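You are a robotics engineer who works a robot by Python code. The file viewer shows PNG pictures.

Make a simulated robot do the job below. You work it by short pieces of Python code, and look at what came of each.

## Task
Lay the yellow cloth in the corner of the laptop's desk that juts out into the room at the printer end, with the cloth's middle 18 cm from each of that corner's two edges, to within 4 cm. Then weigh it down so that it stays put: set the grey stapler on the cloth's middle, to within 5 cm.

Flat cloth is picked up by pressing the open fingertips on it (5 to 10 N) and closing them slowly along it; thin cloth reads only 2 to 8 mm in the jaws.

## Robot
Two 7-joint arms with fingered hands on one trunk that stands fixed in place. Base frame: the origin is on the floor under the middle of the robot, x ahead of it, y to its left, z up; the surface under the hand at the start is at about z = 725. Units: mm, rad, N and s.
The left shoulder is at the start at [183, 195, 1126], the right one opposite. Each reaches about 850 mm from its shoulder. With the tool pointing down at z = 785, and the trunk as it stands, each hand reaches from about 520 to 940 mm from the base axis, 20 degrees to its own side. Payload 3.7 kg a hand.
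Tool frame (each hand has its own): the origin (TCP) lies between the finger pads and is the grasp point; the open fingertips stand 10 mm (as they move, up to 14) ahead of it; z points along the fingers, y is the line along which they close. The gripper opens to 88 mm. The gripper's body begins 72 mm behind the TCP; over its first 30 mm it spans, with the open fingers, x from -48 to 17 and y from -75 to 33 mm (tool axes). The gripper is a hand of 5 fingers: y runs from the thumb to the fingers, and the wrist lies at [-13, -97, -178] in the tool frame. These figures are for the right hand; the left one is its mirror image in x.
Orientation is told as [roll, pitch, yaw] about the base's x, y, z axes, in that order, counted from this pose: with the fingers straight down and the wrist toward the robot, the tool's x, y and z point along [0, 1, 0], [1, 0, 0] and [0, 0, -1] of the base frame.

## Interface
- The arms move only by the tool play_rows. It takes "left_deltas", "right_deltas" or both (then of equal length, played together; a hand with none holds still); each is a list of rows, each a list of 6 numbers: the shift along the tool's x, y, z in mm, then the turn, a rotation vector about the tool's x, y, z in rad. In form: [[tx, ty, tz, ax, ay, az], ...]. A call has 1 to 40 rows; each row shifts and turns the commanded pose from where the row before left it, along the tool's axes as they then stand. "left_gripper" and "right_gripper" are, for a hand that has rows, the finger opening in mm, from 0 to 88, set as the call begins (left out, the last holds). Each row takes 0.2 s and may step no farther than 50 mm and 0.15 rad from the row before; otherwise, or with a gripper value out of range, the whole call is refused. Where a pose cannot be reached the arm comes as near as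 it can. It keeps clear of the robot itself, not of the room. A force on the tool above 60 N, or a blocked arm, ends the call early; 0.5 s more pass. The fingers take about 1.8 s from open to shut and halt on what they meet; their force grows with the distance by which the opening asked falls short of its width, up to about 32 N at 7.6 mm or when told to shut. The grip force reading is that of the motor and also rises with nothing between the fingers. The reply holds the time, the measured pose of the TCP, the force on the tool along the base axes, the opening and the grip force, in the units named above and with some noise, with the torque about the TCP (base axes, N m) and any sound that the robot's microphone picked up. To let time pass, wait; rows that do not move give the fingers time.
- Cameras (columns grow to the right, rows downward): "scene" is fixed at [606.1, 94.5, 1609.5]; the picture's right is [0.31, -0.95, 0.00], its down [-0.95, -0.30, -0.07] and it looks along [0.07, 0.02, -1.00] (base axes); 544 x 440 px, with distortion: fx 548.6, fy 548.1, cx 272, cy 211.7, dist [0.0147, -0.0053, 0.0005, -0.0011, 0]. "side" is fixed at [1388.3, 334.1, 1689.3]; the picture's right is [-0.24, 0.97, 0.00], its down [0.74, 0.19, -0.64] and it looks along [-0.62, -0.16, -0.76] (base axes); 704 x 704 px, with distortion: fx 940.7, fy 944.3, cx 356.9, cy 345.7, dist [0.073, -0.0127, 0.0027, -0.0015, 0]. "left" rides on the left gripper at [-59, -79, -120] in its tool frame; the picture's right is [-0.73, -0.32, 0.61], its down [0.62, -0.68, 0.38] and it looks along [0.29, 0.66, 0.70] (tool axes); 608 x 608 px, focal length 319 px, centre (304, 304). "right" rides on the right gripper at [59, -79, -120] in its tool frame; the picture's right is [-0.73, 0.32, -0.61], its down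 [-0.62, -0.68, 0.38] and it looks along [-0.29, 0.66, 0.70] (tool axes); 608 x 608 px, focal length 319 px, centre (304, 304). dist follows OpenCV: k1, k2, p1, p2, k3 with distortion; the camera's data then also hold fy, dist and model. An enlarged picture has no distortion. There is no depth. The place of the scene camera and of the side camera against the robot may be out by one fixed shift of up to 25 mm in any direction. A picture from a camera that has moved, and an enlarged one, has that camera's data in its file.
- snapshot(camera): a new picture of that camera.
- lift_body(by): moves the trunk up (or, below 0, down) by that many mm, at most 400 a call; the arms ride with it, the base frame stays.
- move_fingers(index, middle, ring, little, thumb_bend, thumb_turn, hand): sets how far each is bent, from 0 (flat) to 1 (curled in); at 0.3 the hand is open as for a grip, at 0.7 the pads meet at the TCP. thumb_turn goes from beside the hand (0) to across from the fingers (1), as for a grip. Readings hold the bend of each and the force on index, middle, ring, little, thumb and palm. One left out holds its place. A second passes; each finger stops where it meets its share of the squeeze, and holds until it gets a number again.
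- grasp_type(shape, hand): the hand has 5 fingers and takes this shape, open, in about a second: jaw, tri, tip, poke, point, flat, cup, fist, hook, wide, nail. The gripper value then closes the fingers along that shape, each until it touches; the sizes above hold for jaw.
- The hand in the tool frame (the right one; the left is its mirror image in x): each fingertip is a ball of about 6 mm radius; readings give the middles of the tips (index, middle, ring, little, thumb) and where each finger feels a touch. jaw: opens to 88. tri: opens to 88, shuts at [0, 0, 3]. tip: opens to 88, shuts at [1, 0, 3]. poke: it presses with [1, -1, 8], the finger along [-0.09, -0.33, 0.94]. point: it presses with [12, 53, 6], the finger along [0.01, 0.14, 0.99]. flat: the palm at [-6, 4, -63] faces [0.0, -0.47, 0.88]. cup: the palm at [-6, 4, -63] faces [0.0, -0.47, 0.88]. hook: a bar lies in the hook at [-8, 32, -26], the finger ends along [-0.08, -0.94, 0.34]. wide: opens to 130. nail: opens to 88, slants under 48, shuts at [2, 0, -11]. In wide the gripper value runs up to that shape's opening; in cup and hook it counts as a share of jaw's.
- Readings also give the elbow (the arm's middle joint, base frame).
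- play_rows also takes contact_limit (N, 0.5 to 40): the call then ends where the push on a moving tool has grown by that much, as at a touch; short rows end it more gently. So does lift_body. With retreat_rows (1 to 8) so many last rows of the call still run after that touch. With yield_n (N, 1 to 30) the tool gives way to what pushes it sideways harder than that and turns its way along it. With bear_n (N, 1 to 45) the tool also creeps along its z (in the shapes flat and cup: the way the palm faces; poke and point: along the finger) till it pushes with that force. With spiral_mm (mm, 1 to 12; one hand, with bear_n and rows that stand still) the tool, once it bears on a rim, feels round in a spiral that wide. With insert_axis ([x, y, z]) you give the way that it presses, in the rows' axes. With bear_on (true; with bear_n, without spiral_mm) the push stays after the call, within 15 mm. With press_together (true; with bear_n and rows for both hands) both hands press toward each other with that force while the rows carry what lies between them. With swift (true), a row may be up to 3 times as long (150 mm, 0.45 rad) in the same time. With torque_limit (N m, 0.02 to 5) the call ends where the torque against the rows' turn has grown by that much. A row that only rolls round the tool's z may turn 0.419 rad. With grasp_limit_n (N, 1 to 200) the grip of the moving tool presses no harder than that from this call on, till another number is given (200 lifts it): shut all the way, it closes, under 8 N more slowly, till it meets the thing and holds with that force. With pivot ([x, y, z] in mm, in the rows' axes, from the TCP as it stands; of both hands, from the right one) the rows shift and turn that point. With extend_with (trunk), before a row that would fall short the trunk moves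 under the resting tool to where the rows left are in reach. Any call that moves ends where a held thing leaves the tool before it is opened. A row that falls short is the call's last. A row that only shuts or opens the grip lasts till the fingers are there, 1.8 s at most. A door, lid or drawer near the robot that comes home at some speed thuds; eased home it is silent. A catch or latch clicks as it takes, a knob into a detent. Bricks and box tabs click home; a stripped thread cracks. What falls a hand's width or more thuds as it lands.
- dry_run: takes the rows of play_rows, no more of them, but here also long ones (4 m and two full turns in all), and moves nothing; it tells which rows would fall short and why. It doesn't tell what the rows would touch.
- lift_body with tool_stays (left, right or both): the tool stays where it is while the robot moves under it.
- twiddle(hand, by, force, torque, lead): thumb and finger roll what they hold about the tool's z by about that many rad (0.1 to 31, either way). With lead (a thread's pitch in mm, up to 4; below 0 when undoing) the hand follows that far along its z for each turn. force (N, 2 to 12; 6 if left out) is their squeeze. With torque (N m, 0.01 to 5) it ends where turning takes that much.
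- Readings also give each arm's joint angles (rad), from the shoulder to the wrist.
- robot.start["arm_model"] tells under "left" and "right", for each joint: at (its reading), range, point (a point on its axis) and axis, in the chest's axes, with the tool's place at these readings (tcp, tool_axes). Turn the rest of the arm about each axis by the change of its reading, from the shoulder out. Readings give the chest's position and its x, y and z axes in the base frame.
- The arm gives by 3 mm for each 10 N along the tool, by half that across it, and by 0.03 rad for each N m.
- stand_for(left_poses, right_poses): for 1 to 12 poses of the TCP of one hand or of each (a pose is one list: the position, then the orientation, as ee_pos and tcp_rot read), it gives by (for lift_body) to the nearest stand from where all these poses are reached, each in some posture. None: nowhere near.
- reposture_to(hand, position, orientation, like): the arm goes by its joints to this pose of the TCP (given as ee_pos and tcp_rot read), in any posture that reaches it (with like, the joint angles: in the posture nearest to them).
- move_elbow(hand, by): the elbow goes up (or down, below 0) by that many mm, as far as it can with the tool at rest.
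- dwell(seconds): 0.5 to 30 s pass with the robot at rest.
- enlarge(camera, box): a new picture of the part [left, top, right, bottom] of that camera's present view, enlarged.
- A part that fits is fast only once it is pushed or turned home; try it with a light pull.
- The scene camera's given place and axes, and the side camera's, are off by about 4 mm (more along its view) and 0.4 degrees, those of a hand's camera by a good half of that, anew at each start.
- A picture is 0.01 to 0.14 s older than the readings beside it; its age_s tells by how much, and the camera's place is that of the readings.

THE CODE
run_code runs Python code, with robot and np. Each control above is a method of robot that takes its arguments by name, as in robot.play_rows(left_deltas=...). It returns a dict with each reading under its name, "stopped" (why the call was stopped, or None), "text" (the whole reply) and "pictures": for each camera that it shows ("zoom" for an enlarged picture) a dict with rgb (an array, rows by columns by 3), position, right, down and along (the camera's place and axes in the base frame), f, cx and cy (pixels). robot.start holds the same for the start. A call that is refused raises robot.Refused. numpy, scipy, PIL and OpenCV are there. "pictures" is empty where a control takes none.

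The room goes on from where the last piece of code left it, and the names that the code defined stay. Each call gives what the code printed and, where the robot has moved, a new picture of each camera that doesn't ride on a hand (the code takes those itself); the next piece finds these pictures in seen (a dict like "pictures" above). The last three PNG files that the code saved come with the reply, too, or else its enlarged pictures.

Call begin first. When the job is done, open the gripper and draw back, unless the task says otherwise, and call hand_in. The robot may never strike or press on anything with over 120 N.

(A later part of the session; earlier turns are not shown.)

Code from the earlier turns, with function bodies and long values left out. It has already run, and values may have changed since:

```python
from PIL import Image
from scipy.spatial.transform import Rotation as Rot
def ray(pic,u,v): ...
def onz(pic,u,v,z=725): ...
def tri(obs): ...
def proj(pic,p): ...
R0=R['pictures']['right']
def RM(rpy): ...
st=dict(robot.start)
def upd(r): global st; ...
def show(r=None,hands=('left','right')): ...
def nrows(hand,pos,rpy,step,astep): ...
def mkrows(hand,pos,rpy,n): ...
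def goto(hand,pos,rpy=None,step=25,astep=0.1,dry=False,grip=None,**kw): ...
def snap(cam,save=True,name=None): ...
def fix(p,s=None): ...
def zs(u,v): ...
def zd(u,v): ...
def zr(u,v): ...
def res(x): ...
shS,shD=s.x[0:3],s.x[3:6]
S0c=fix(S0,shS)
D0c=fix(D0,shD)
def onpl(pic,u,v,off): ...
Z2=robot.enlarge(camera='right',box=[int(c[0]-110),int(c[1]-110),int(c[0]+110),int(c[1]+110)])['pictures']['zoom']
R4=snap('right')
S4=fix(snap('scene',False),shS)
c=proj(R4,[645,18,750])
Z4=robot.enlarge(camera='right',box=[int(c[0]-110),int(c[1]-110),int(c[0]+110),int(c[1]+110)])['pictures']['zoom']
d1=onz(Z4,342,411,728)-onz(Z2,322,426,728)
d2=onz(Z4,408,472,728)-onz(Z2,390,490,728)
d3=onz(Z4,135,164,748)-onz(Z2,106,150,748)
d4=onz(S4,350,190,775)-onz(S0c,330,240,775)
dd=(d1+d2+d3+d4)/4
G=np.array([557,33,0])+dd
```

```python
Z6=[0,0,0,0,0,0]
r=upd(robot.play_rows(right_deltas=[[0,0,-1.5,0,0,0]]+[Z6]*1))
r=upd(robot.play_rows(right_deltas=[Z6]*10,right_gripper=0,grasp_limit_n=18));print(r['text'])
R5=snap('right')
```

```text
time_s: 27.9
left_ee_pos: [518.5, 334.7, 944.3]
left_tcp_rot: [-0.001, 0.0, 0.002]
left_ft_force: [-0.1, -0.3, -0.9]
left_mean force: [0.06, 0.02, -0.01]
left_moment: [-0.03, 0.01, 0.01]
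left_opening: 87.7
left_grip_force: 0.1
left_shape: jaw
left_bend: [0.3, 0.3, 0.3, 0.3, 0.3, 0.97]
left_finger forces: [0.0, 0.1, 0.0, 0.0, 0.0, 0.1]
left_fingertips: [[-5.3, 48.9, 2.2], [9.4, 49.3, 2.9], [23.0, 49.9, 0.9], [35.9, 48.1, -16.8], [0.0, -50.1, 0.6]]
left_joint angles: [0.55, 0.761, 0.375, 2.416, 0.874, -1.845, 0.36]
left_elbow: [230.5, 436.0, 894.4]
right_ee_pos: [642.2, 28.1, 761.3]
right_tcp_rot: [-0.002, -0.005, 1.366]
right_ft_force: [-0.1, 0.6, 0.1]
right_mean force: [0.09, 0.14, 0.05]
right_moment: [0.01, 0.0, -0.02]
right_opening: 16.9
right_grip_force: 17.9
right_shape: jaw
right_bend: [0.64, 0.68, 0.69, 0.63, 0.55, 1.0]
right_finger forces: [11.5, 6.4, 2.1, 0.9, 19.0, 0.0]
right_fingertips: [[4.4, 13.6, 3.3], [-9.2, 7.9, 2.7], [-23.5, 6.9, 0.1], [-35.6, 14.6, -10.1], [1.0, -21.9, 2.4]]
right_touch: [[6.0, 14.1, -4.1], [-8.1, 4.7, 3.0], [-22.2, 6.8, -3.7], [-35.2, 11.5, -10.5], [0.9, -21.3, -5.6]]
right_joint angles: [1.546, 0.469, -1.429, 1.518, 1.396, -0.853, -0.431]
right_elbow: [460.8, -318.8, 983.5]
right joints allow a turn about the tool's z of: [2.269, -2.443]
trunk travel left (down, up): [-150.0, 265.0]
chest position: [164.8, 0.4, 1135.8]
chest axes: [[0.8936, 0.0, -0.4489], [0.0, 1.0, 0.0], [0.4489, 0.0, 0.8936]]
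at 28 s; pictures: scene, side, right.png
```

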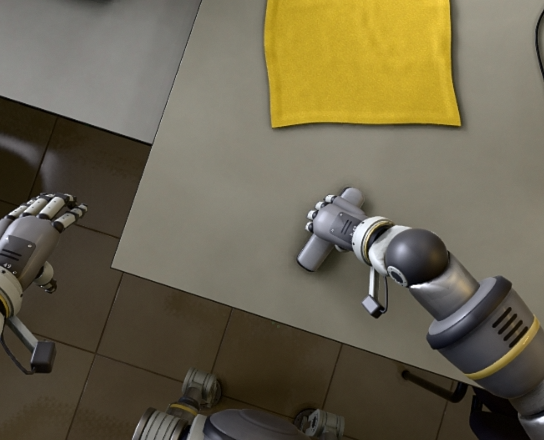

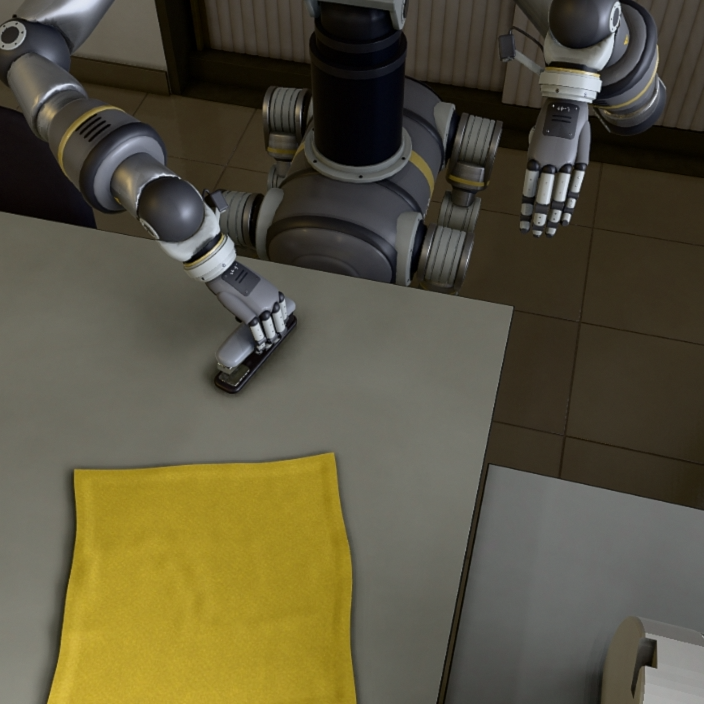

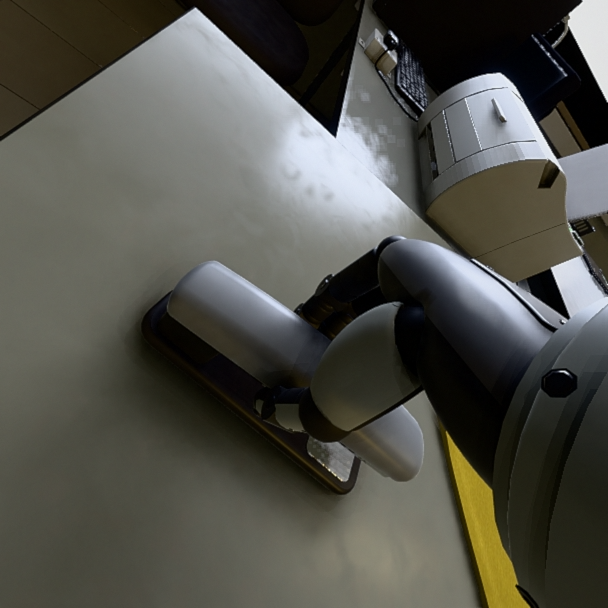

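```python
r=upd(robot.play_rows(right_deltas=[[0,0,-3,0,0,0]]*7+[Z6]*3));show(r,('right',));print(r.get('right_mean force'),r['right_moment'],r['right_touch'])
R6=snap('right')
z=robot.enlarge(camera='side',box=[170,240,350,420])['pictures']['zoom'];Image.fromarray(z['rgb']).save('z.png')
```

```text
stopped: None t 29.9
right pos [643.8, 29.3, 782.4] rot [-0.002, -0.005, 1.366] F [0.7, 0.5, -1.1] open 16.7 grip 18.0 ff [11.4, 6.6, 2.3, 1.1, 19.5, 0.0]
[-0.24, -0.13, -2.28] [0.0, -0.02, 0.01] [[6.4, 14.0, -4.0], [-7.9, 5.5, 3.8], [-23.0, 6.5, -4.3], [-34.5, 10.9, -10.2], [0.4, -21.8, -5.7]]
at 30 s; pictures: scene, side, right.png, z.png
```

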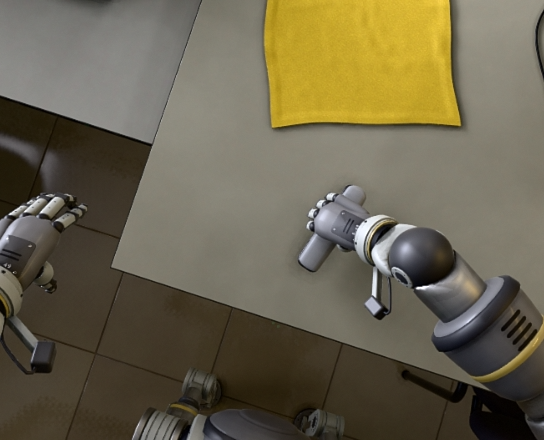

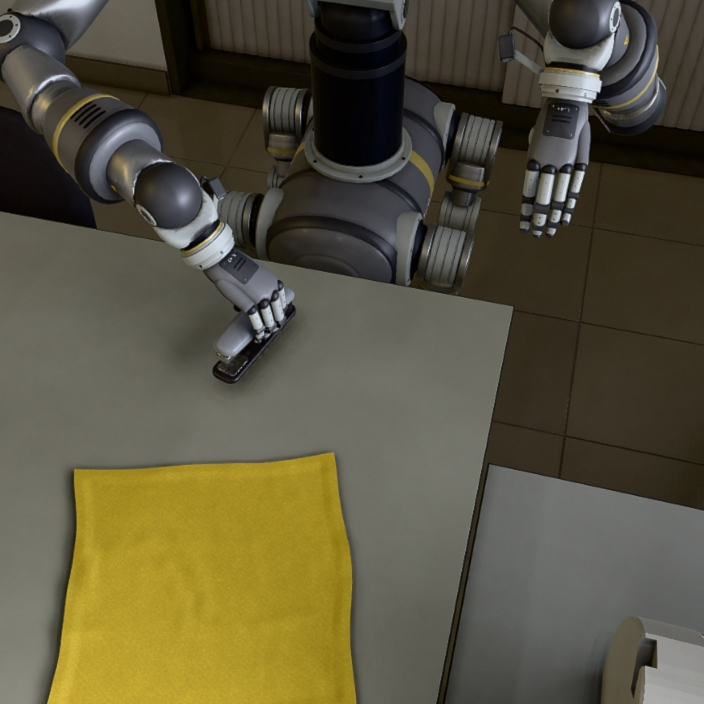

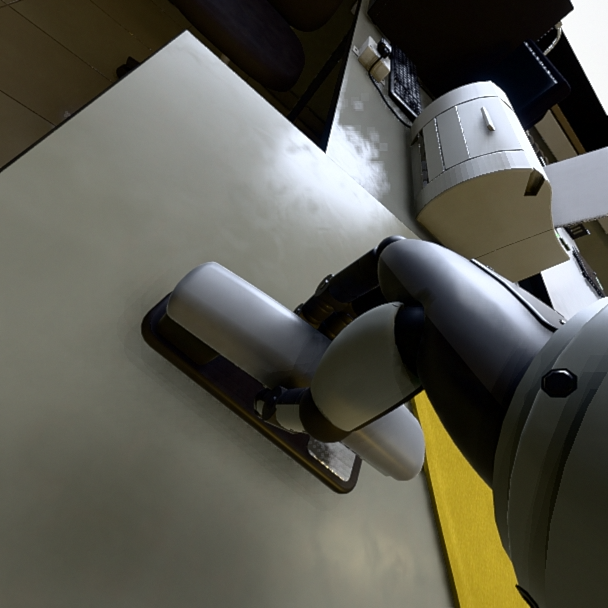

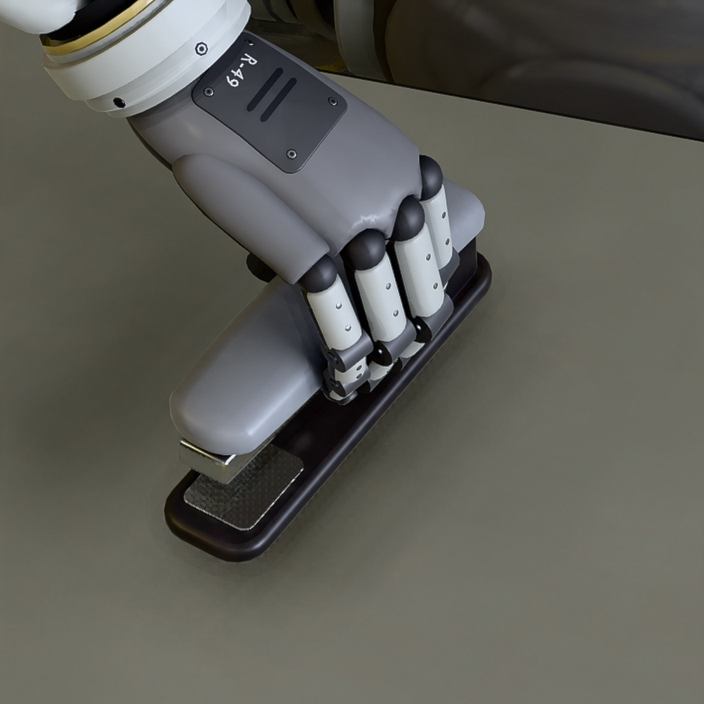

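```python
goto('right',[630,-240,785],[0,0,1.366],step=15)
goto('right',[630,-240,768],[0,0,1.366],step=6)
r=goto('right',[630,-240,755],[0,0,1.366],step=1.5,contact_limit=3)
r=upd(robot.dwell(seconds=0.6));show(r,('right',));print(r.get('right_mean force'))
```

```text
stopped: None t 34.0
right pos [628.8, -241.7, 785.7] rot [0.002, 0.0, 1.368] F [0.1, -0.4, -2.4] open 16.7 grip 18.1 ff [11.1, 6.5, 2.2, 1.4, 19.1, 0.0]
stopped: None t 35.0
right pos [629.6, -240.0, 767.7] rot [0.002, 0.002, 1.368] F [0.4, 0.6, -2.8] open 16.7 grip 17.8 ff [11.2, 6.5, 2.2, 1.3, 19.1, 0.0]
stopped: stopped in row 9 (right hand): the force on the tool changed by as much as was asked; the commanded pose now lies on the row's line, as far along as the tool got t 37.3
right pos [629.8, -239.2, 759.9] rot [0.002, 0.002, 1.368] F [-0.4, 0.6, -2.5] open 17.1 grip 18.1 ff [12.2, 6.4, 2.0, 1.5, 19.5, 0.1]
stopped: None t 37.9
right pos [630.4, -240.4, 759.0] rot [0.0, 0.002, 1.368] F [-1.1, -0.2, -1.8] open 17.1 grip 17.7 ff [12.1, 6.5, 1.9, 1.4, 19.3, 0.0]
[0.15, -0.21, -1.86]
at 38 s; pictures: scene, side
```

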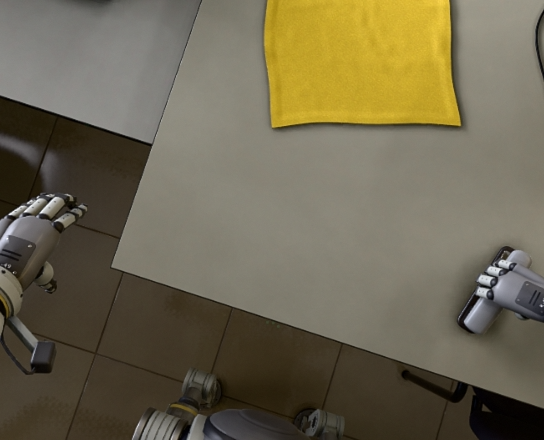

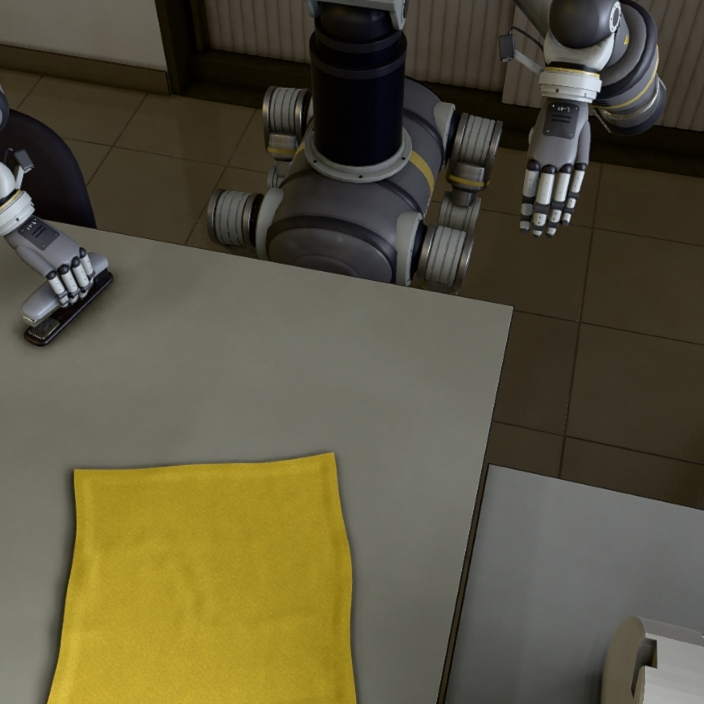

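```python
r=upd(robot.play_rows(right_deltas=[[0,0,0.8,0,0,0]]+[Z6]*3));show(r,('right',));print(r.get('right_mean force'))
for g in (30,45,76):
    r=upd(robot.play_rows(right_deltas=[Z6]*3,right_gripper=g));show(r,('right',))
goto('right',[630,-240,860],[0,0,1.366],step=12,contact_limit=4)
R7=snap('right')
print(robot.stand_for(right_poses=[[899,-81,733,0,0,0.32]],left_poses=[[826,138,733,0,0,0.]])['text'])
print(robot.stand_for(right_poses=[[550,45,733,0,0,0.]],left_poses=[[550,270,733,0,0,-0.3]])['text'])
```

```text
stopped: None t 38.8
right pos [630.1, -240.1, 759.0] rot [0.0, 0.002, 1.368] F [-0.5, 0.4, 0.1] open 17.1 grip 17.7 ff [11.4, 6.7, 1.7, 1.7, 19.3, 0.1]
[-0.73, -0.45, -0.72]
stopped: None t 40.7
right pos [629.8, -239.8, 759.4] rot [0.002, 0.002, 1.368] F [0.4, -1.2, 0.5] open 31.1 grip 0.0 ff [0.1, 0.0, 0.1, 0.0, 1.0, 0.0]
stopped: None t 41.9
right pos [629.8, -239.4, 759.4] rot [0.002, 0.002, 1.368] F [-0.4, -0.4, -0.5] open 44.5 grip 0.1 ff [0.0, 0.0, 0.0, 0.0, 0.0, 0.2]
stopped: None t 43.3
right pos [629.8, -239.5, 759.4] rot [0.002, 0.002, 1.368] F [1.0, 0.5, -0.2] open 77.2 grip 0.1 ff [0.1, 0.0, 0.0, 0.0, 0.0, 0.0]
stopped: None t 47.8
right pos [629.2, -241.1, 860.8] rot [-0.001, 0.001, 1.358] F [0.6, -0.5, 0.5] open 77.2 grip 0.0 ff [0.0, 0.0, 0.0, 0.1, 0.0, 0.0]
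by: None
by: 0.0
at 48 s; pictures: scene, side, right.png
```

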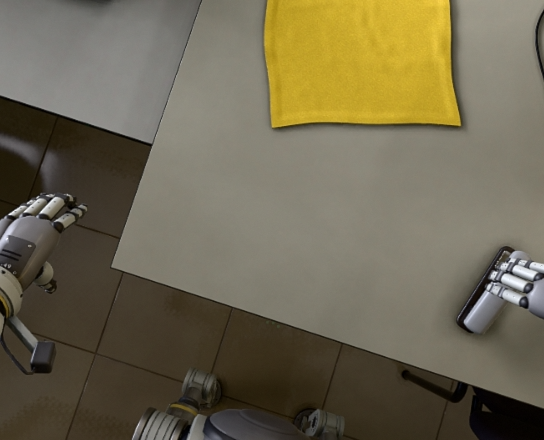

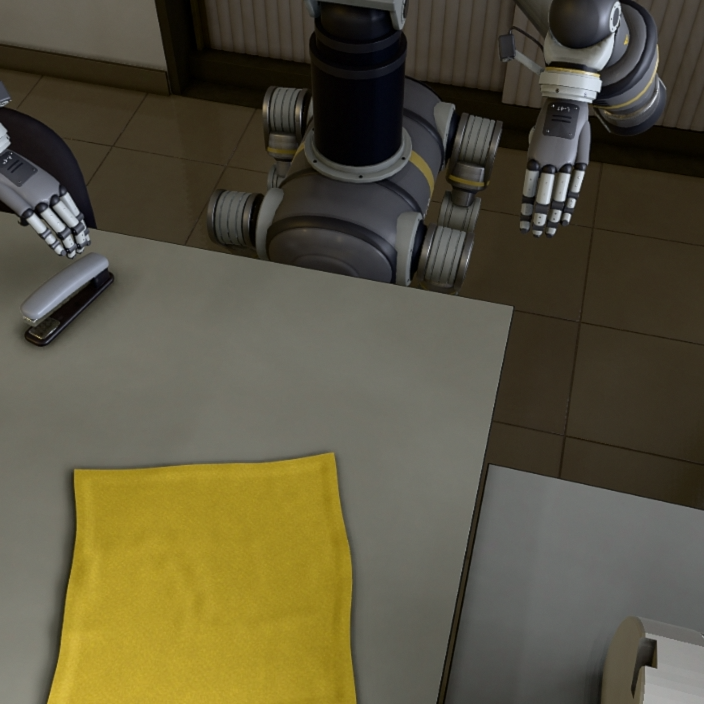

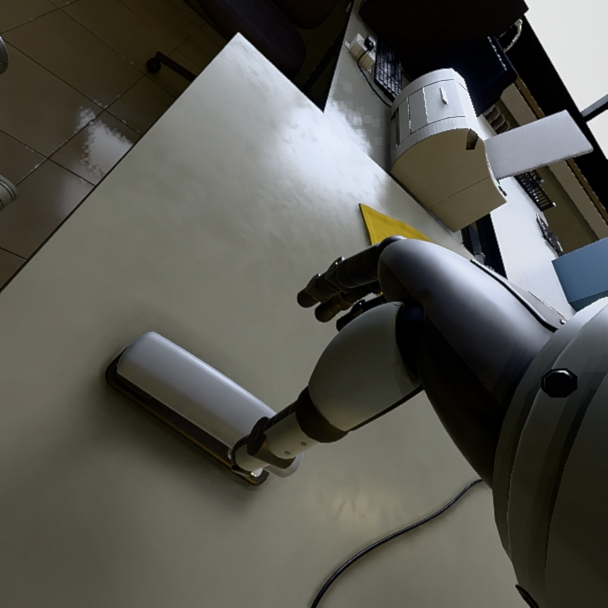

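```python
goto('right',[640,-220,950],[0,0,0.4],step=25)
NL=np.array([778.7,161.3]);NR=np.array([875.1,-128.])
e=(NL-NR)/np.linalg.norm(NL-NR);f_=np.array([e[1],-e[0]]);print(e,f_,np.linalg.norm(NL-NR))
for ins in (25,40):
  pl=NL+f_*30-e*ins;pr=NR+f_*30+e*ins
  for yl,yr in ((0,0),(0,0.32),(-0.3,0.32),(0.32,0.32),(-0.3,0.6),(-0.5,0.0)):
    print(ins,pl,pr,yl,yr,robot.stand_for(right_poses=[[*map(float,pr),733,0,0,yr]],left_poses=[[*map(float,pl),733,0,0,yl]])['text'],
      '| R',robot.stand_for(right_poses=[[*map(float,pr),733,0,0,yr]])['text'],'| L',robot.stand_for(left_poses=[[*map(float,pl),733,0,0,yl]])['text'])
```

```text
stopped: None t 50.3
right pos [640.0, -220.8, 948.0] rot [0.001, -0.006, 0.401] F [-0.2, -0.2, 0.6] open 77.2 grip 0.0 ff [0.0, 0.0, 0.0, 0.0, 0.0, 0.0]
[-0.32  0.95] [0.95 0.32] 304.93843640971204
25 [815.06 147.07] [895.66 -94.8 ] 0 0 by: None | R by: -100.0 | L by: 0.0
25 [815.06 147.07] [895.66 -94.8 ] 0 0.32 by: None | R by: -100.0 | L by: 0.0
25 [815.06 147.07] [895.66 -94.8 ] -0.3 0.32 by: None | R by: -100.0 | L by: 0.0
25 [815.06 147.07] [895.66 -94.8 ] 0.32 0.32 by: None | R by: -100.0 | L by: 0.0
25 [815.06 147.07] [895.66 -94.8 ] -0.3 0.6 by: None | R by: -100.0 | L by: 0.0
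25 [815.06 147.07] [895.66 -94.8 ] -0.5 0.0 by: None | R by: -100.0 | L by: 0.0
40 [819.81 132.84] [890.92 -80.57] 0 0 by: None | R by: -100.0 | L by: 0.0
40 [819.81 132.84] [890.92 -80.57] 0 0.32 by: None | R by: -100.0 | L by: 0.0
40 [819.81 132.84] [890.92 -80.57] -0.3 0.32 by: None | R by: -100.0 | L by: 0.0
40 [819.81 132.84] [890.92 -80.57] 0.32 0.32 by: None | R by: -100.0 | L by: 0.0
40 [819.81 132.84] [890.92 -80.57] -0.3 0.6 by: None | R by: -100.0 | L by: 0.0
40 [819.81 132.84] [890.92 -80.57] -0.5 0.0 by: None | R by: -100.0 | L by: 0.0
at 50 s; pictures: scene, side
```

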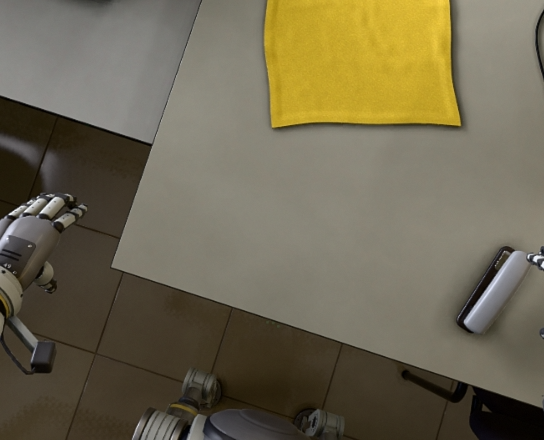

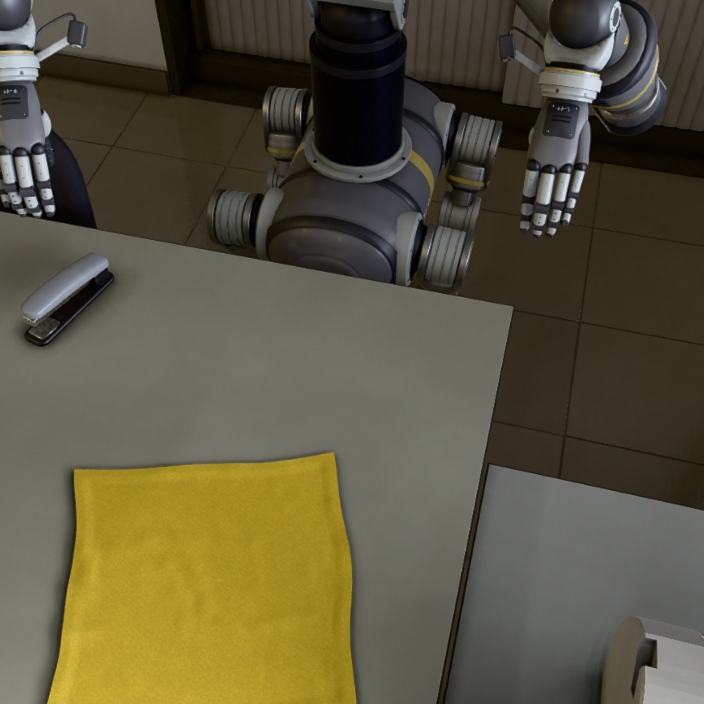

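```python
pl=NL+f_*30-e*30;pr=NR+f_*30+e*30
print(goto('right',[*pr,731],[0,0,0.3],dry=True)['text'])
r=upd(robot.lift_body(by=-70,tool_stays='both'));show(r);print(r['chest position'],r['chest axes'],r['left_elbow'],r['right_elbow'])
print(goto('right',[*pr,731],[0,0,0.3],dry=True)['text'])
print(goto('left',[*pl,731],[0,0,0.],dry=True)['text'])
```

```text
right hand would fall short: row 15 (row 15: the arm is stretched; short by 22.0 mm and 0.0 rad; the last pose is in reach with the trunk moved by -100.0 mm; with extend_with the robot looks for a place from which the rows are in reach)
right fingertips at the last pose, as now bent (base frame): [[934.0, -71.0, 727.0], [938.0, -85.0, 727.0], [944.0, -98.0, 731.0], [946.0, -110.0, 745.0], [851.0, -102.0, 728.0]]
stopped: None t 51.6
left pos [521.1, 335.9, 944.2] rot [-0.001, 0.0, 0.002] F [0.5, 0.0, 0.6] open 87.7 grip 0.2 ff [0.1, 0.0, 0.0, 0.0, 0.0, 0.1]
right pos [640.4, -220.8, 948.2] rot [0.002, -0.005, 0.404] F [1.1, 0.2, 0.6] open 77.2 grip 0.0 ff [0.0, 0.1, 0.0, 0.1, 0.0, 0.0]
[201.4, 1.4, 1091.9] [[0.8194, 0.0, -0.5733], [0.0, 1.0, 0.0], [0.5733, 0.0, 0.8194]] [269.6, 450.9, 877.8] [358.8, -500.5, 1055.9]
every row is in reach
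right fingertips at the last pose, as now bent (base frame): [[934.0, -73.0, 727.0], [938.0, -87.0, 727.0], [943.0, -100.0, 731.0], [946.0, -112.0, 745.0], [850.0, -104.0, 728.0]]
every row is in reach
left fingertips at the last pose, as now bent (base frame): [[864.0, 136.0, 730.0], [865.0, 150.0, 729.0], [865.0, 164.0, 732.0], [863.0, 177.0, 748.0], [765.0, 141.0, 730.0]]
at 52 s; pictures: scene, side
```

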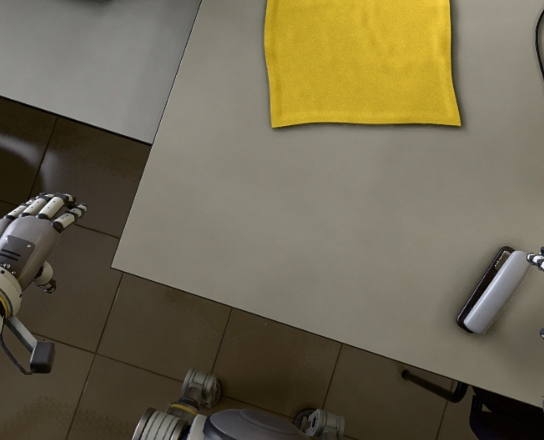

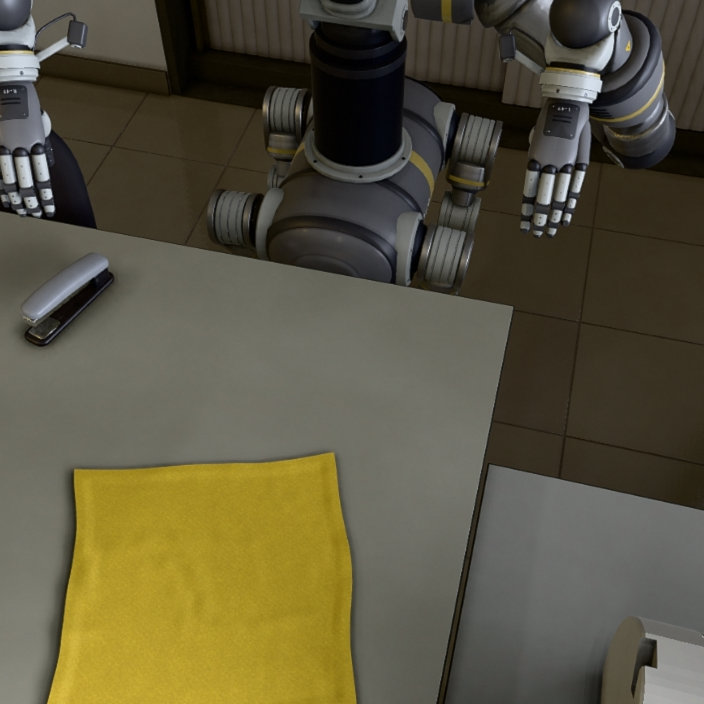

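```python
def seqrows(hand,poses):
    p=np.array(st[hand+'_ee_pos'],float);Rc=RM(st[hand+'_tcp_rot']);rows=[]
    for pos,rpy in poses:
        Rn=RM(rpy);rows.append([float(x) for x in list(Rc.T@(np.array(pos,float)-p))+list(Rot.from_matrix(Rc.T@Rn).as_rotvec())]);p=np.array(pos,float);Rc=Rn
    return rows
def goto2(pl,rl,pr,rr,step=25,astep=0.1,**kw):
    n=min(40,max(nrows('left',pl,rl,step,astep),nrows('right',pr,rr,step,astep)))
    r=upd(robot.play_rows(left_deltas=mkrows('left',pl,rl,n),right_deltas=mkrows('right',pr,rr,n),**kw));show(r);return r
th0=np.arctan2(f_[1],f_[0]);M0=(NL+NR)/2+f_*40;M1=np.array([512.5+40,156.]);HW=152.5-38
def path(s):
    th=th0*(1-s)**2
    M=M0+(M1-M0)*s;ee=np.array([-np.sin(th),np.cos(th)])
    return (M+ee*HW,th-th0+0.05),(M-ee*HW,th+0.1)
PL=[];PR=[]
for z in (830,):
    (a_,ya),(b_,yb)=path(0);PL.append(([*a_,z],[0,0,ya]));PR.append(([*b_,z],[0,0,yb]))
for s_ in np.linspace(0,1,9):
    (a_,ya),(b_,yb)=path(s_);PL.append(([*a_,731],[0,0,ya]));PR.append(([*b_,731],[0,0,yb]));print(s_,a_,round(ya,2),b_,round(yb,2))
print(robot.dry_run(left_deltas=seqrows('left',PL),right_deltas=seqrows('right',PR))['text'])
goto2(*PL[0],*PR[0],left_gripper=26,right_gripper=26)
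print(st['left_elbow'],st['right_elbow'],st['left_fingertips'],st['right_fingertips'])
L8=snap('left');R8=snap('right')
```

```text
0.0 [828.65 137.92] 0.05 [901.05 -79.33] 0.42
0.125 [797.89 156.18] -0.03 [853.72 -65.91] 0.35
0.25 [766.16 173.6 ] -0.09 [807.36 -51.66] 0.28
0.375 [733.37 190.41] -0.15 [762.07 -36.79] 0.23
0.5 [699.48 206.78] -0.19 [717.87 -21.48] 0.18
0.625 [664.45 222.87] -0.23 [674.81  -5.9 ] 0.15
0.75 [628.29 238.8 ] -0.25 [632.89   9.85] 0.12
0.875 [590.97 254.66] -0.27 [592.12  25.66] 0.11
1.0 [552.5 270.5] -0.27 [552.5  41.5] 0.1
every row is in reach
left fingertips at the last pose, as now bent (base frame): [[596.0, 252.0, 729.0], [601.0, 265.0, 728.0], [605.0, 279.0, 731.0], [607.0, 292.0, 747.0], [502.0, 284.0, 730.0]]
right fingertips at the last pose, as now bent (base frame): [[595.0, 51.0, 727.0], [597.0, 37.0, 727.0], [599.0, 23.0, 731.0], [599.0, 10.0, 745.0], [507.0, 37.0, 728.0]]
stopped: None t 55.4
left pos [826.6, 135.7, 831.7] rot [0.004, 0.0, 0.045] F [-0.1, -0.9, -0.2] open 26.3 grip 0.1 ff [0.0, 0.0, 0.0, 0.0, 0.0, 0.1]
right pos [900.5, -79.8, 832.3] rot [0.001, 0.002, 0.42] F [-0.3, 0.4, -0.5] open 24.5 grip 0.1 ff [0.0, 0.0, 0.1, 0.0, 0.1, 0.1]
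[482.4, 293.2, 901.9] [535.8, -260.2, 1008.0] [[-4.9, 19.0, 3.5], [8.7, 19.4, 3.6], [23.4, 19.2, -0.6], [36.2, 21.5, -10.2], [0.2, -19.0, 2.0]] [[5.4, 19.0, 4.0], [-9.5, 19.2, 4.3], [-23.1, 18.6, -1.0], [-36.3, 21.1, -10.2], [0.1, -20.1, 3.1]]
at 55 s; pictures: scene, side, left.png, right.png
```

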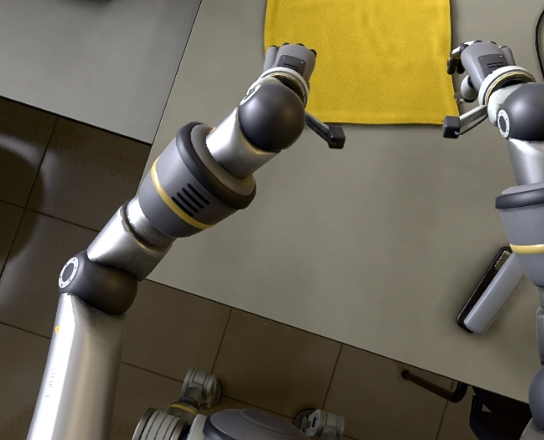

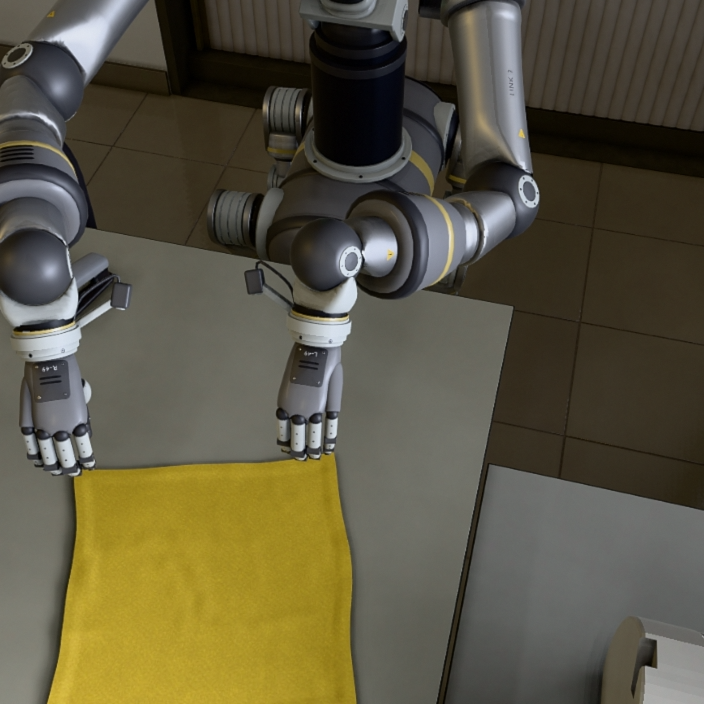

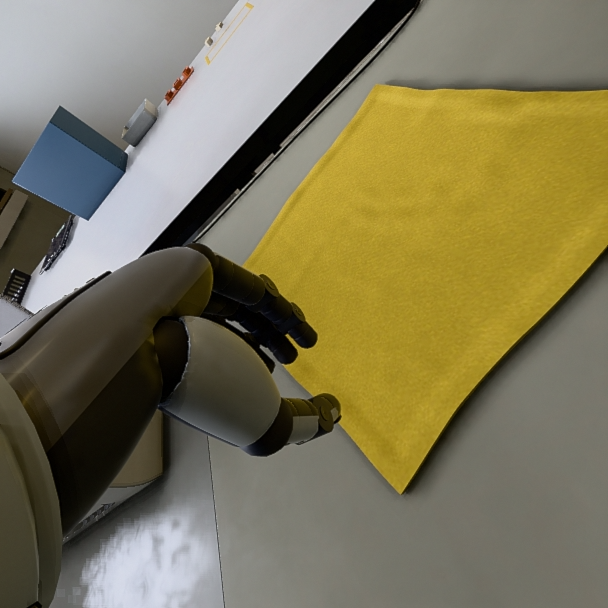

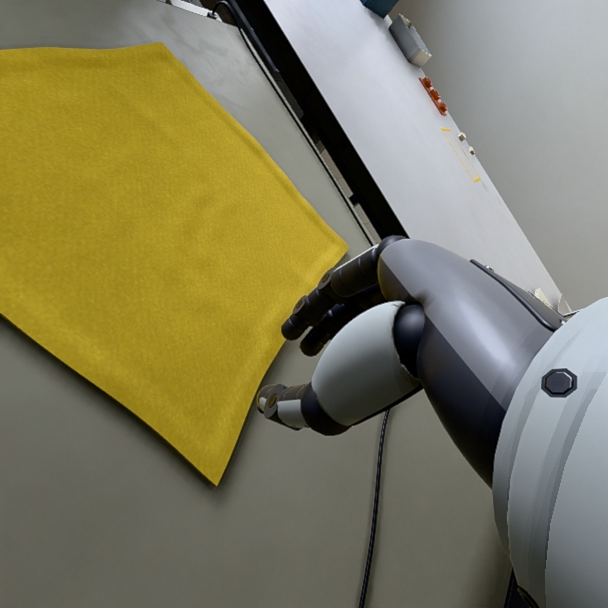

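```python
print(onz(L8,401,494,724),onz(R8,217,486,724),onz(L8,376,84,724),onz(R8,348,249,724),onz(R8,162,43,724))
r=upd(robot.move_elbow(hand='left',by=110));print(r['stopped'],r['left_elbow'])
(a_,ya),(b_,yb)=path(0)
goto2([*a_,752],[0,0,ya],[*b_,752],[0,0,yb],step=15)
print(st['left_elbow'],st['right_elbow'])
goto('left',[*a_,725],[0,0,ya],step=2,contact_limit=3)
goto('right',[*b_,725],[0,0,yb],step=2,contact_limit=3)
print(st['left_elbow'],st['right_elbow'])
L9=snap('left');R9=snap('right')
```

```text
[776.73 167.09 724.  ] [ 873.88 -127.58  724.  ] [1177.02  -27.53  724.  ] [1158.27  -25.36  724.  ] [1062.39  266.2   724.  ]
None [504.2, 354.7, 1009.9]
stopped: None t 58.7
left pos [829.6, 139.4, 754.9] rot [-0.006, -0.003, 0.045] F [0.4, 0.2, -0.5] open 26.3 grip 0.1 ff [0.0, 0.1, 0.0, 0.0, 0.1, 0.1]
right pos [899.5, -80.4, 750.2] rot [-0.001, 0.002, 0.42] F [0.1, -0.5, 0.6] open 24.5 grip 0.1 ff [0.0, 0.0, 0.1, 0.0, 0.0, 0.0]
[497.1, 342.4, 972.5] [531.9, -236.4, 973.1]
stopped: stopped in row 10 (left hand): the force on the tool changed by as much as was asked; the commanded pose now lies on the row's line, as far along as the tool got t 61.2
left pos [830.6, 138.0, 736.9] rot [-0.004, -0.005, 0.057] F [0.9, 0.0, 1.4] open 24.9 grip 0.1 ff [0.0, 0.0, 0.1, 0.0, 0.1, 0.0]
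stopped: stopped in row 9 (right hand): the force on the tool changed by as much as was asked; the commanded pose now lies on the row's line, as far along as the tool got t 63.5
right pos [900.1, -77.9, 737.9] rot [-0.001, 0.002, 0.42] F [0.0, 0.3, 1.8] open 24.9 grip 0.1 ff [0.0, 0.1, 0.0, 0.0, 0.0, 0.0]
[494.4, 337.5, 968.0] [531.2, -231.6, 970.3]
at 63 s; pictures: scene, side, left.png, right.png
```

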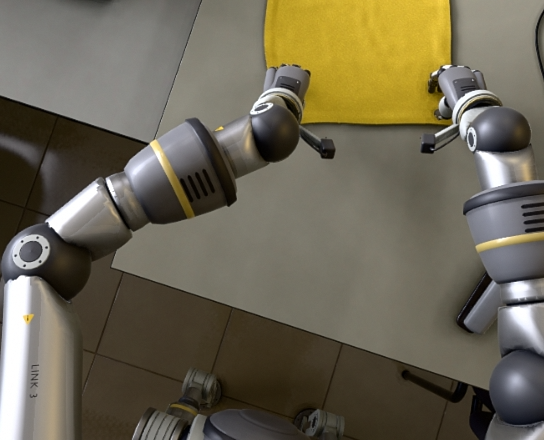

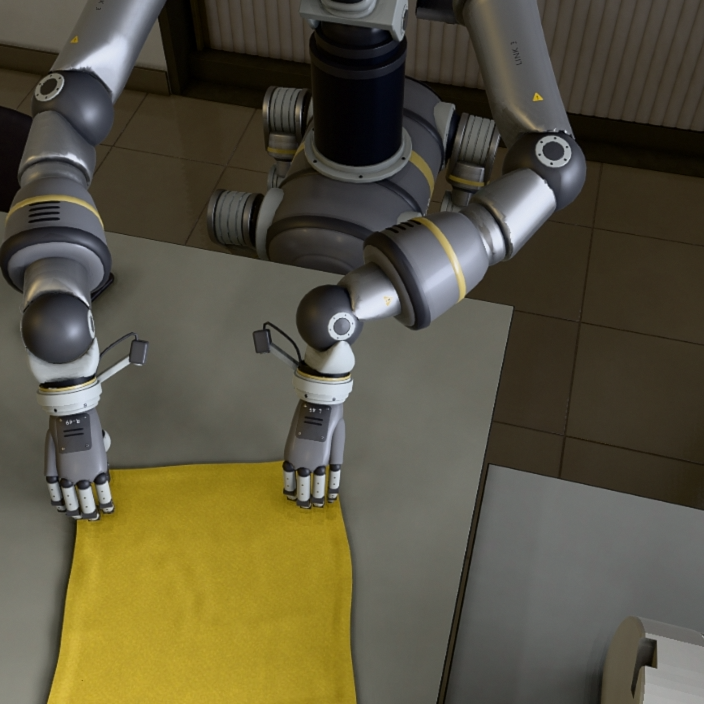

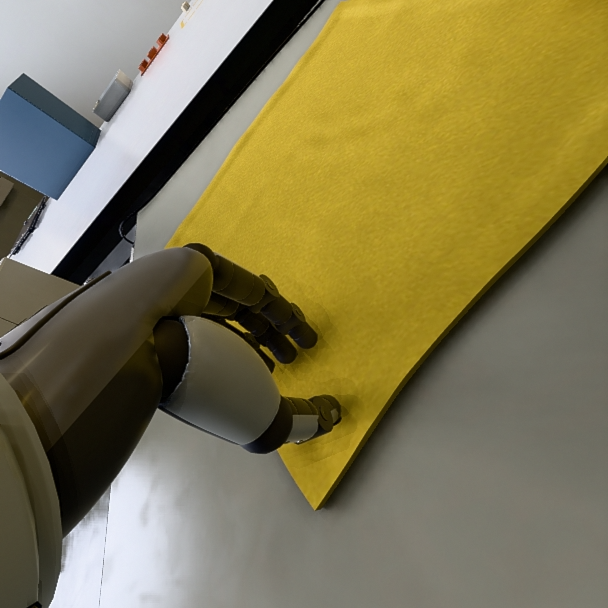

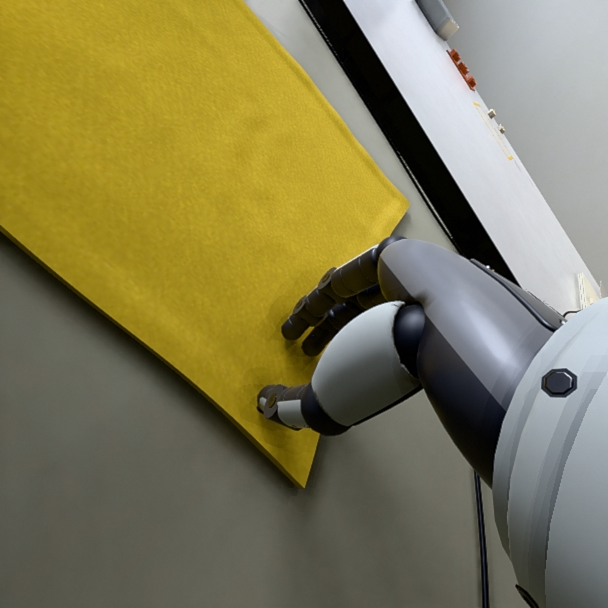

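```python
def slide(s0,s1,n,F=5):
    PL=[];PR=[];zl=st['left_ee_pos'][2];zr_=st['right_ee_pos'][2]
    for s_ in np.linspace(s0,s1,n+1)[1:]:
        (a_,ya),(b_,yb)=path(s_);PL.append(([*a_,zl],[0,0,ya]));PR.append(([*b_,zr_],[0,0,yb]))
    r=upd(robot.play_rows(left_deltas=seqrows('left',PL),right_deltas=seqrows('right',PR),bear_n=F));show(r);print(st['left_elbow'],st['right_elbow']);return r
r=upd(robot.play_rows(left_deltas=[Z6]*5,right_deltas=[Z6]*5,bear_n=5));show(r)
r=slide(0,0.14,12)
L9=snap('left');R9=snap('right')
```

```text
stopped: None t 65.0
left pos [830.9, 137.3, 736.7] rot [-0.005, -0.008, 0.054] F [0.3, 0.5, 4.5] open 27.6 grip 0.1 ff [0.1, 0.0, 0.1, 0.1, 0.0, 0.0]
right pos [899.5, -79.5, 736.9] rot [-0.001, -0.001, 0.418] F [1.9, 1.2, 2.3] open 23.1 grip 5.3 ff [0.0, 0.1, 0.0, 0.0, 0.1, 0.1]
stopped: None t 67.9
left pos [793.2, 157.0, 736.8] rot [-0.002, 0.0, -0.03] F [1.1, -0.7, 3.5] open 15.0 grip 0.7 ff [0.0, 0.0, 0.0, 0.0, 0.1, 0.0]
right pos [848.1, -63.3, 737.2] rot [-0.001, -0.005, 0.34] F [0.1, 0.3, 5.3] open 17.4 grip 0.8 ff [0.1, 0.0, 0.0, 0.0, 0.0, 0.0]
[473.5, 380.7, 964.3] [512.1, -288.3, 951.5]
at 68 s; pictures: scene, side, left.png, right.png
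```

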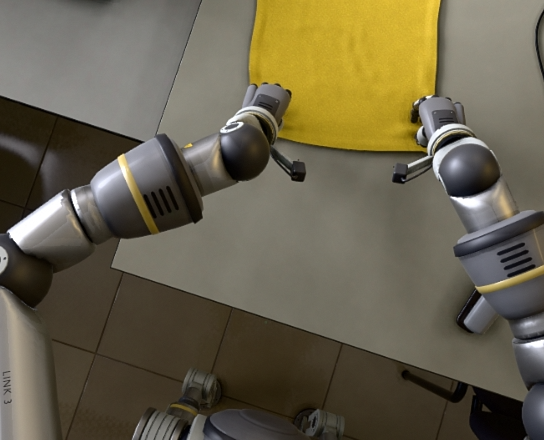

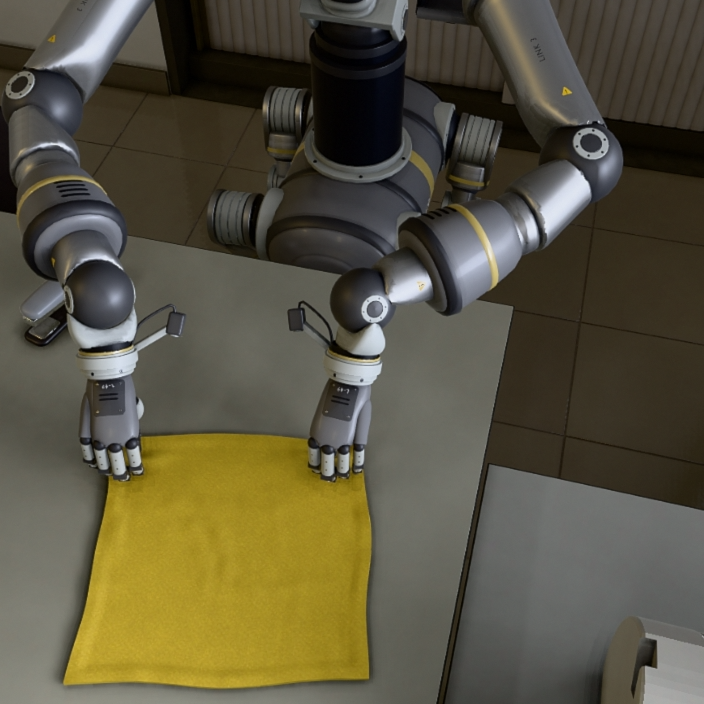

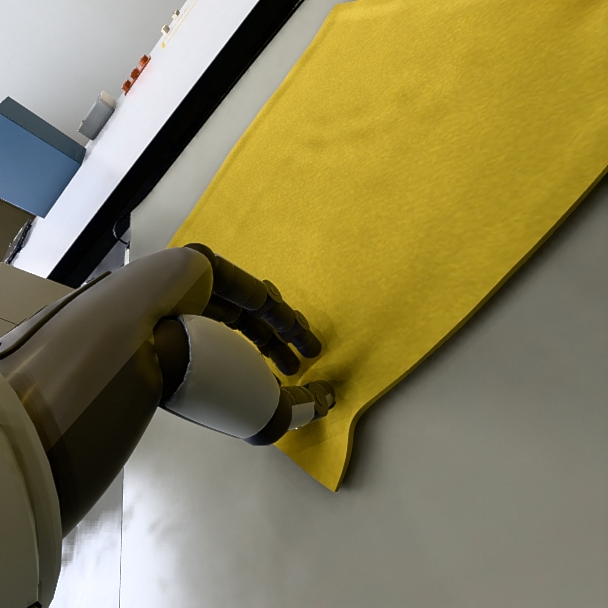

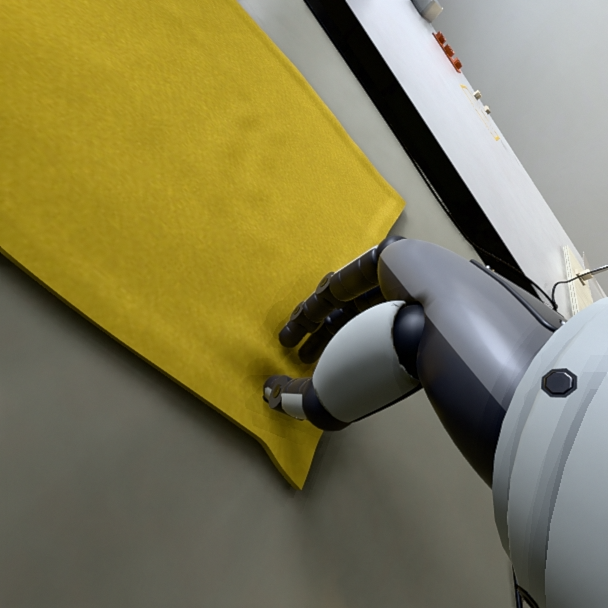

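```python
r=slide(0.14,0.55,30,F=4.5)
L9=snap('left');R9=snap('right')
```

```text
stopped: None t 74.4
left pos [687.1, 214.2, 736.3] rot [0.004, -0.002, -0.212] F [0.1, -2.7, 3.9] open 15.0 grip 0.2 ff [0.1, 0.1, 0.1, 0.0, 0.0, 0.0]
right pos [700.2, -15.9, 737.1] rot [0.001, 0.001, 0.169] F [1.0, 0.1, 4.1] open 17.2 grip 1.0 ff [0.0, 0.0, 0.0, 0.0, 0.0, 0.0]
[386.8, 465.7, 982.0] [474.6, -323.0, 909.7]
at 74 s; pictures: scene, side, left.png, right.png
```

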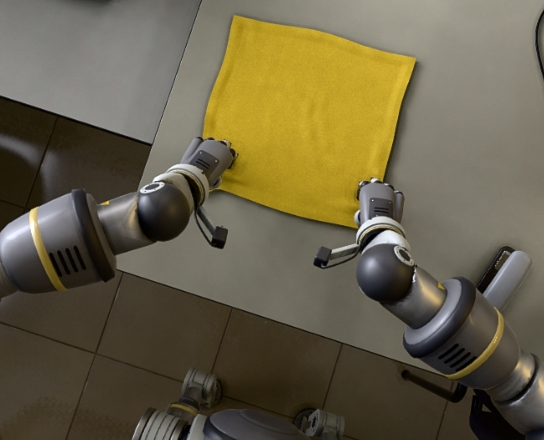

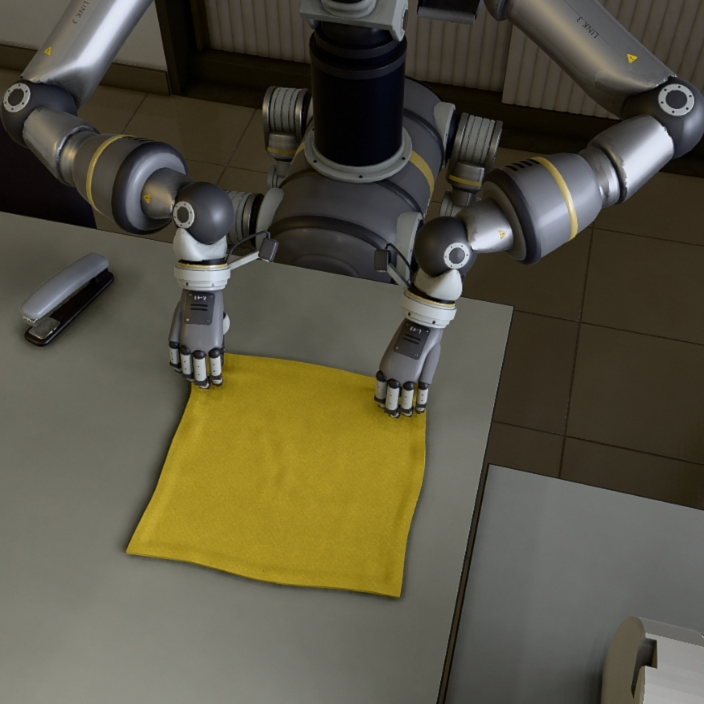

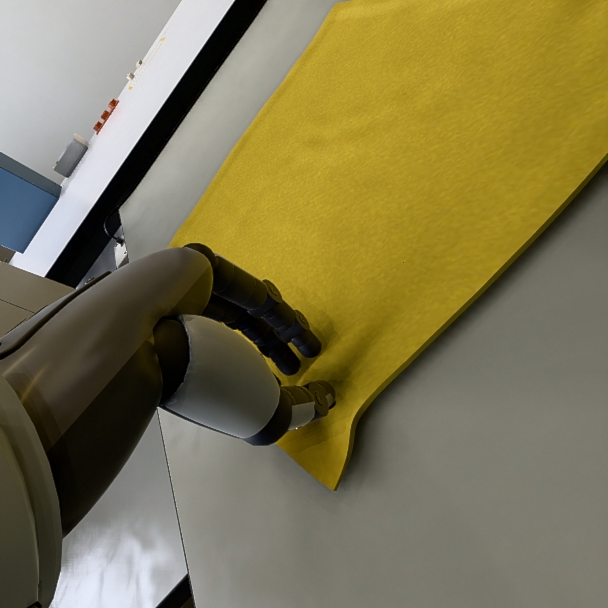

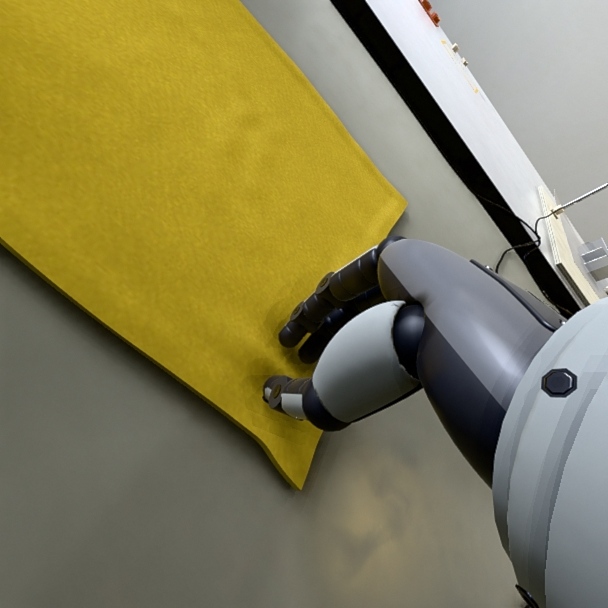

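```python
S=fix(seen['scene'],shS);D=fix(seen['side'],shD)
print('far',onz(S,234.5,15,727),onz(S,416,58,727),onz(D,401,597,727),onz(D,127,553,727))
print('near',onz(L9,335,489,727),onz(R9,301,488,727))
for z in (450,600,750,880): print(z,onz(D0c,95,225,z),onz(D0c,30,115,z),onz(S0c,472,400,z),onz(R0,215,555,z))
PL=[];PR=[]
for s_ in np.linspace(0.55,1,5)[1:]:
    (a_,ya),(b_,yb)=path(s_);PL.append(([*a_,736],[0,0,ya]));PR.append(([*b_,737],[0,0,yb]))
print(robot.dry_run(left_deltas=seqrows('left',PL),right_deltas=seqrows('right',PR))['text'])
```

```text
far [936.91 277.07 727.  ] [958.88 -26.5  727.  ] [938.22 278.96 727.  ] [960.52 -25.35 727.  ]
near [641.74 243.49 727.  ] [661.9  -53.31 727.  ]
450 [ 216.12 -462.41  450.  ] [ -63.63 -732.91  450.  ] [ 423.14 -383.05  450.  ] [ 490.46 -367.08  450.  ]
600 [ 359.23 -363.79  600.  ] [ 113.76 -601.15  600.  ] [ 444.97 -319.91  600.  ] [ 486.46 -292.78  600.  ]
750 [ 502.34 -265.18  750.  ] [ 291.15 -469.39  750.  ] [ 466.8  -256.78  750.  ] [ 482.47 -218.48  750.  ]
880 [ 626.37 -179.71  880.  ] [ 444.89 -355.19  880.  ] [ 485.72 -202.06  880.  ] [ 479.   -154.08  880.  ]
every row is in reach
left fingertips at the last pose, as now bent (base frame): [[562.0, 263.0, 732.0], [565.0, 278.0, 732.0], [565.0, 291.0, 735.0], [570.0, 303.0, 745.0], [538.0, 274.0, 733.0]]
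right fingertips at the last pose, as now bent (base frame): [[566.0, 48.0, 732.0], [567.0, 34.0, 732.0], [564.0, 20.0, 735.0], [567.0, 7.0, 745.0], [538.0, 40.0, 733.0]]
at 74 s; pictures: scene, side
```

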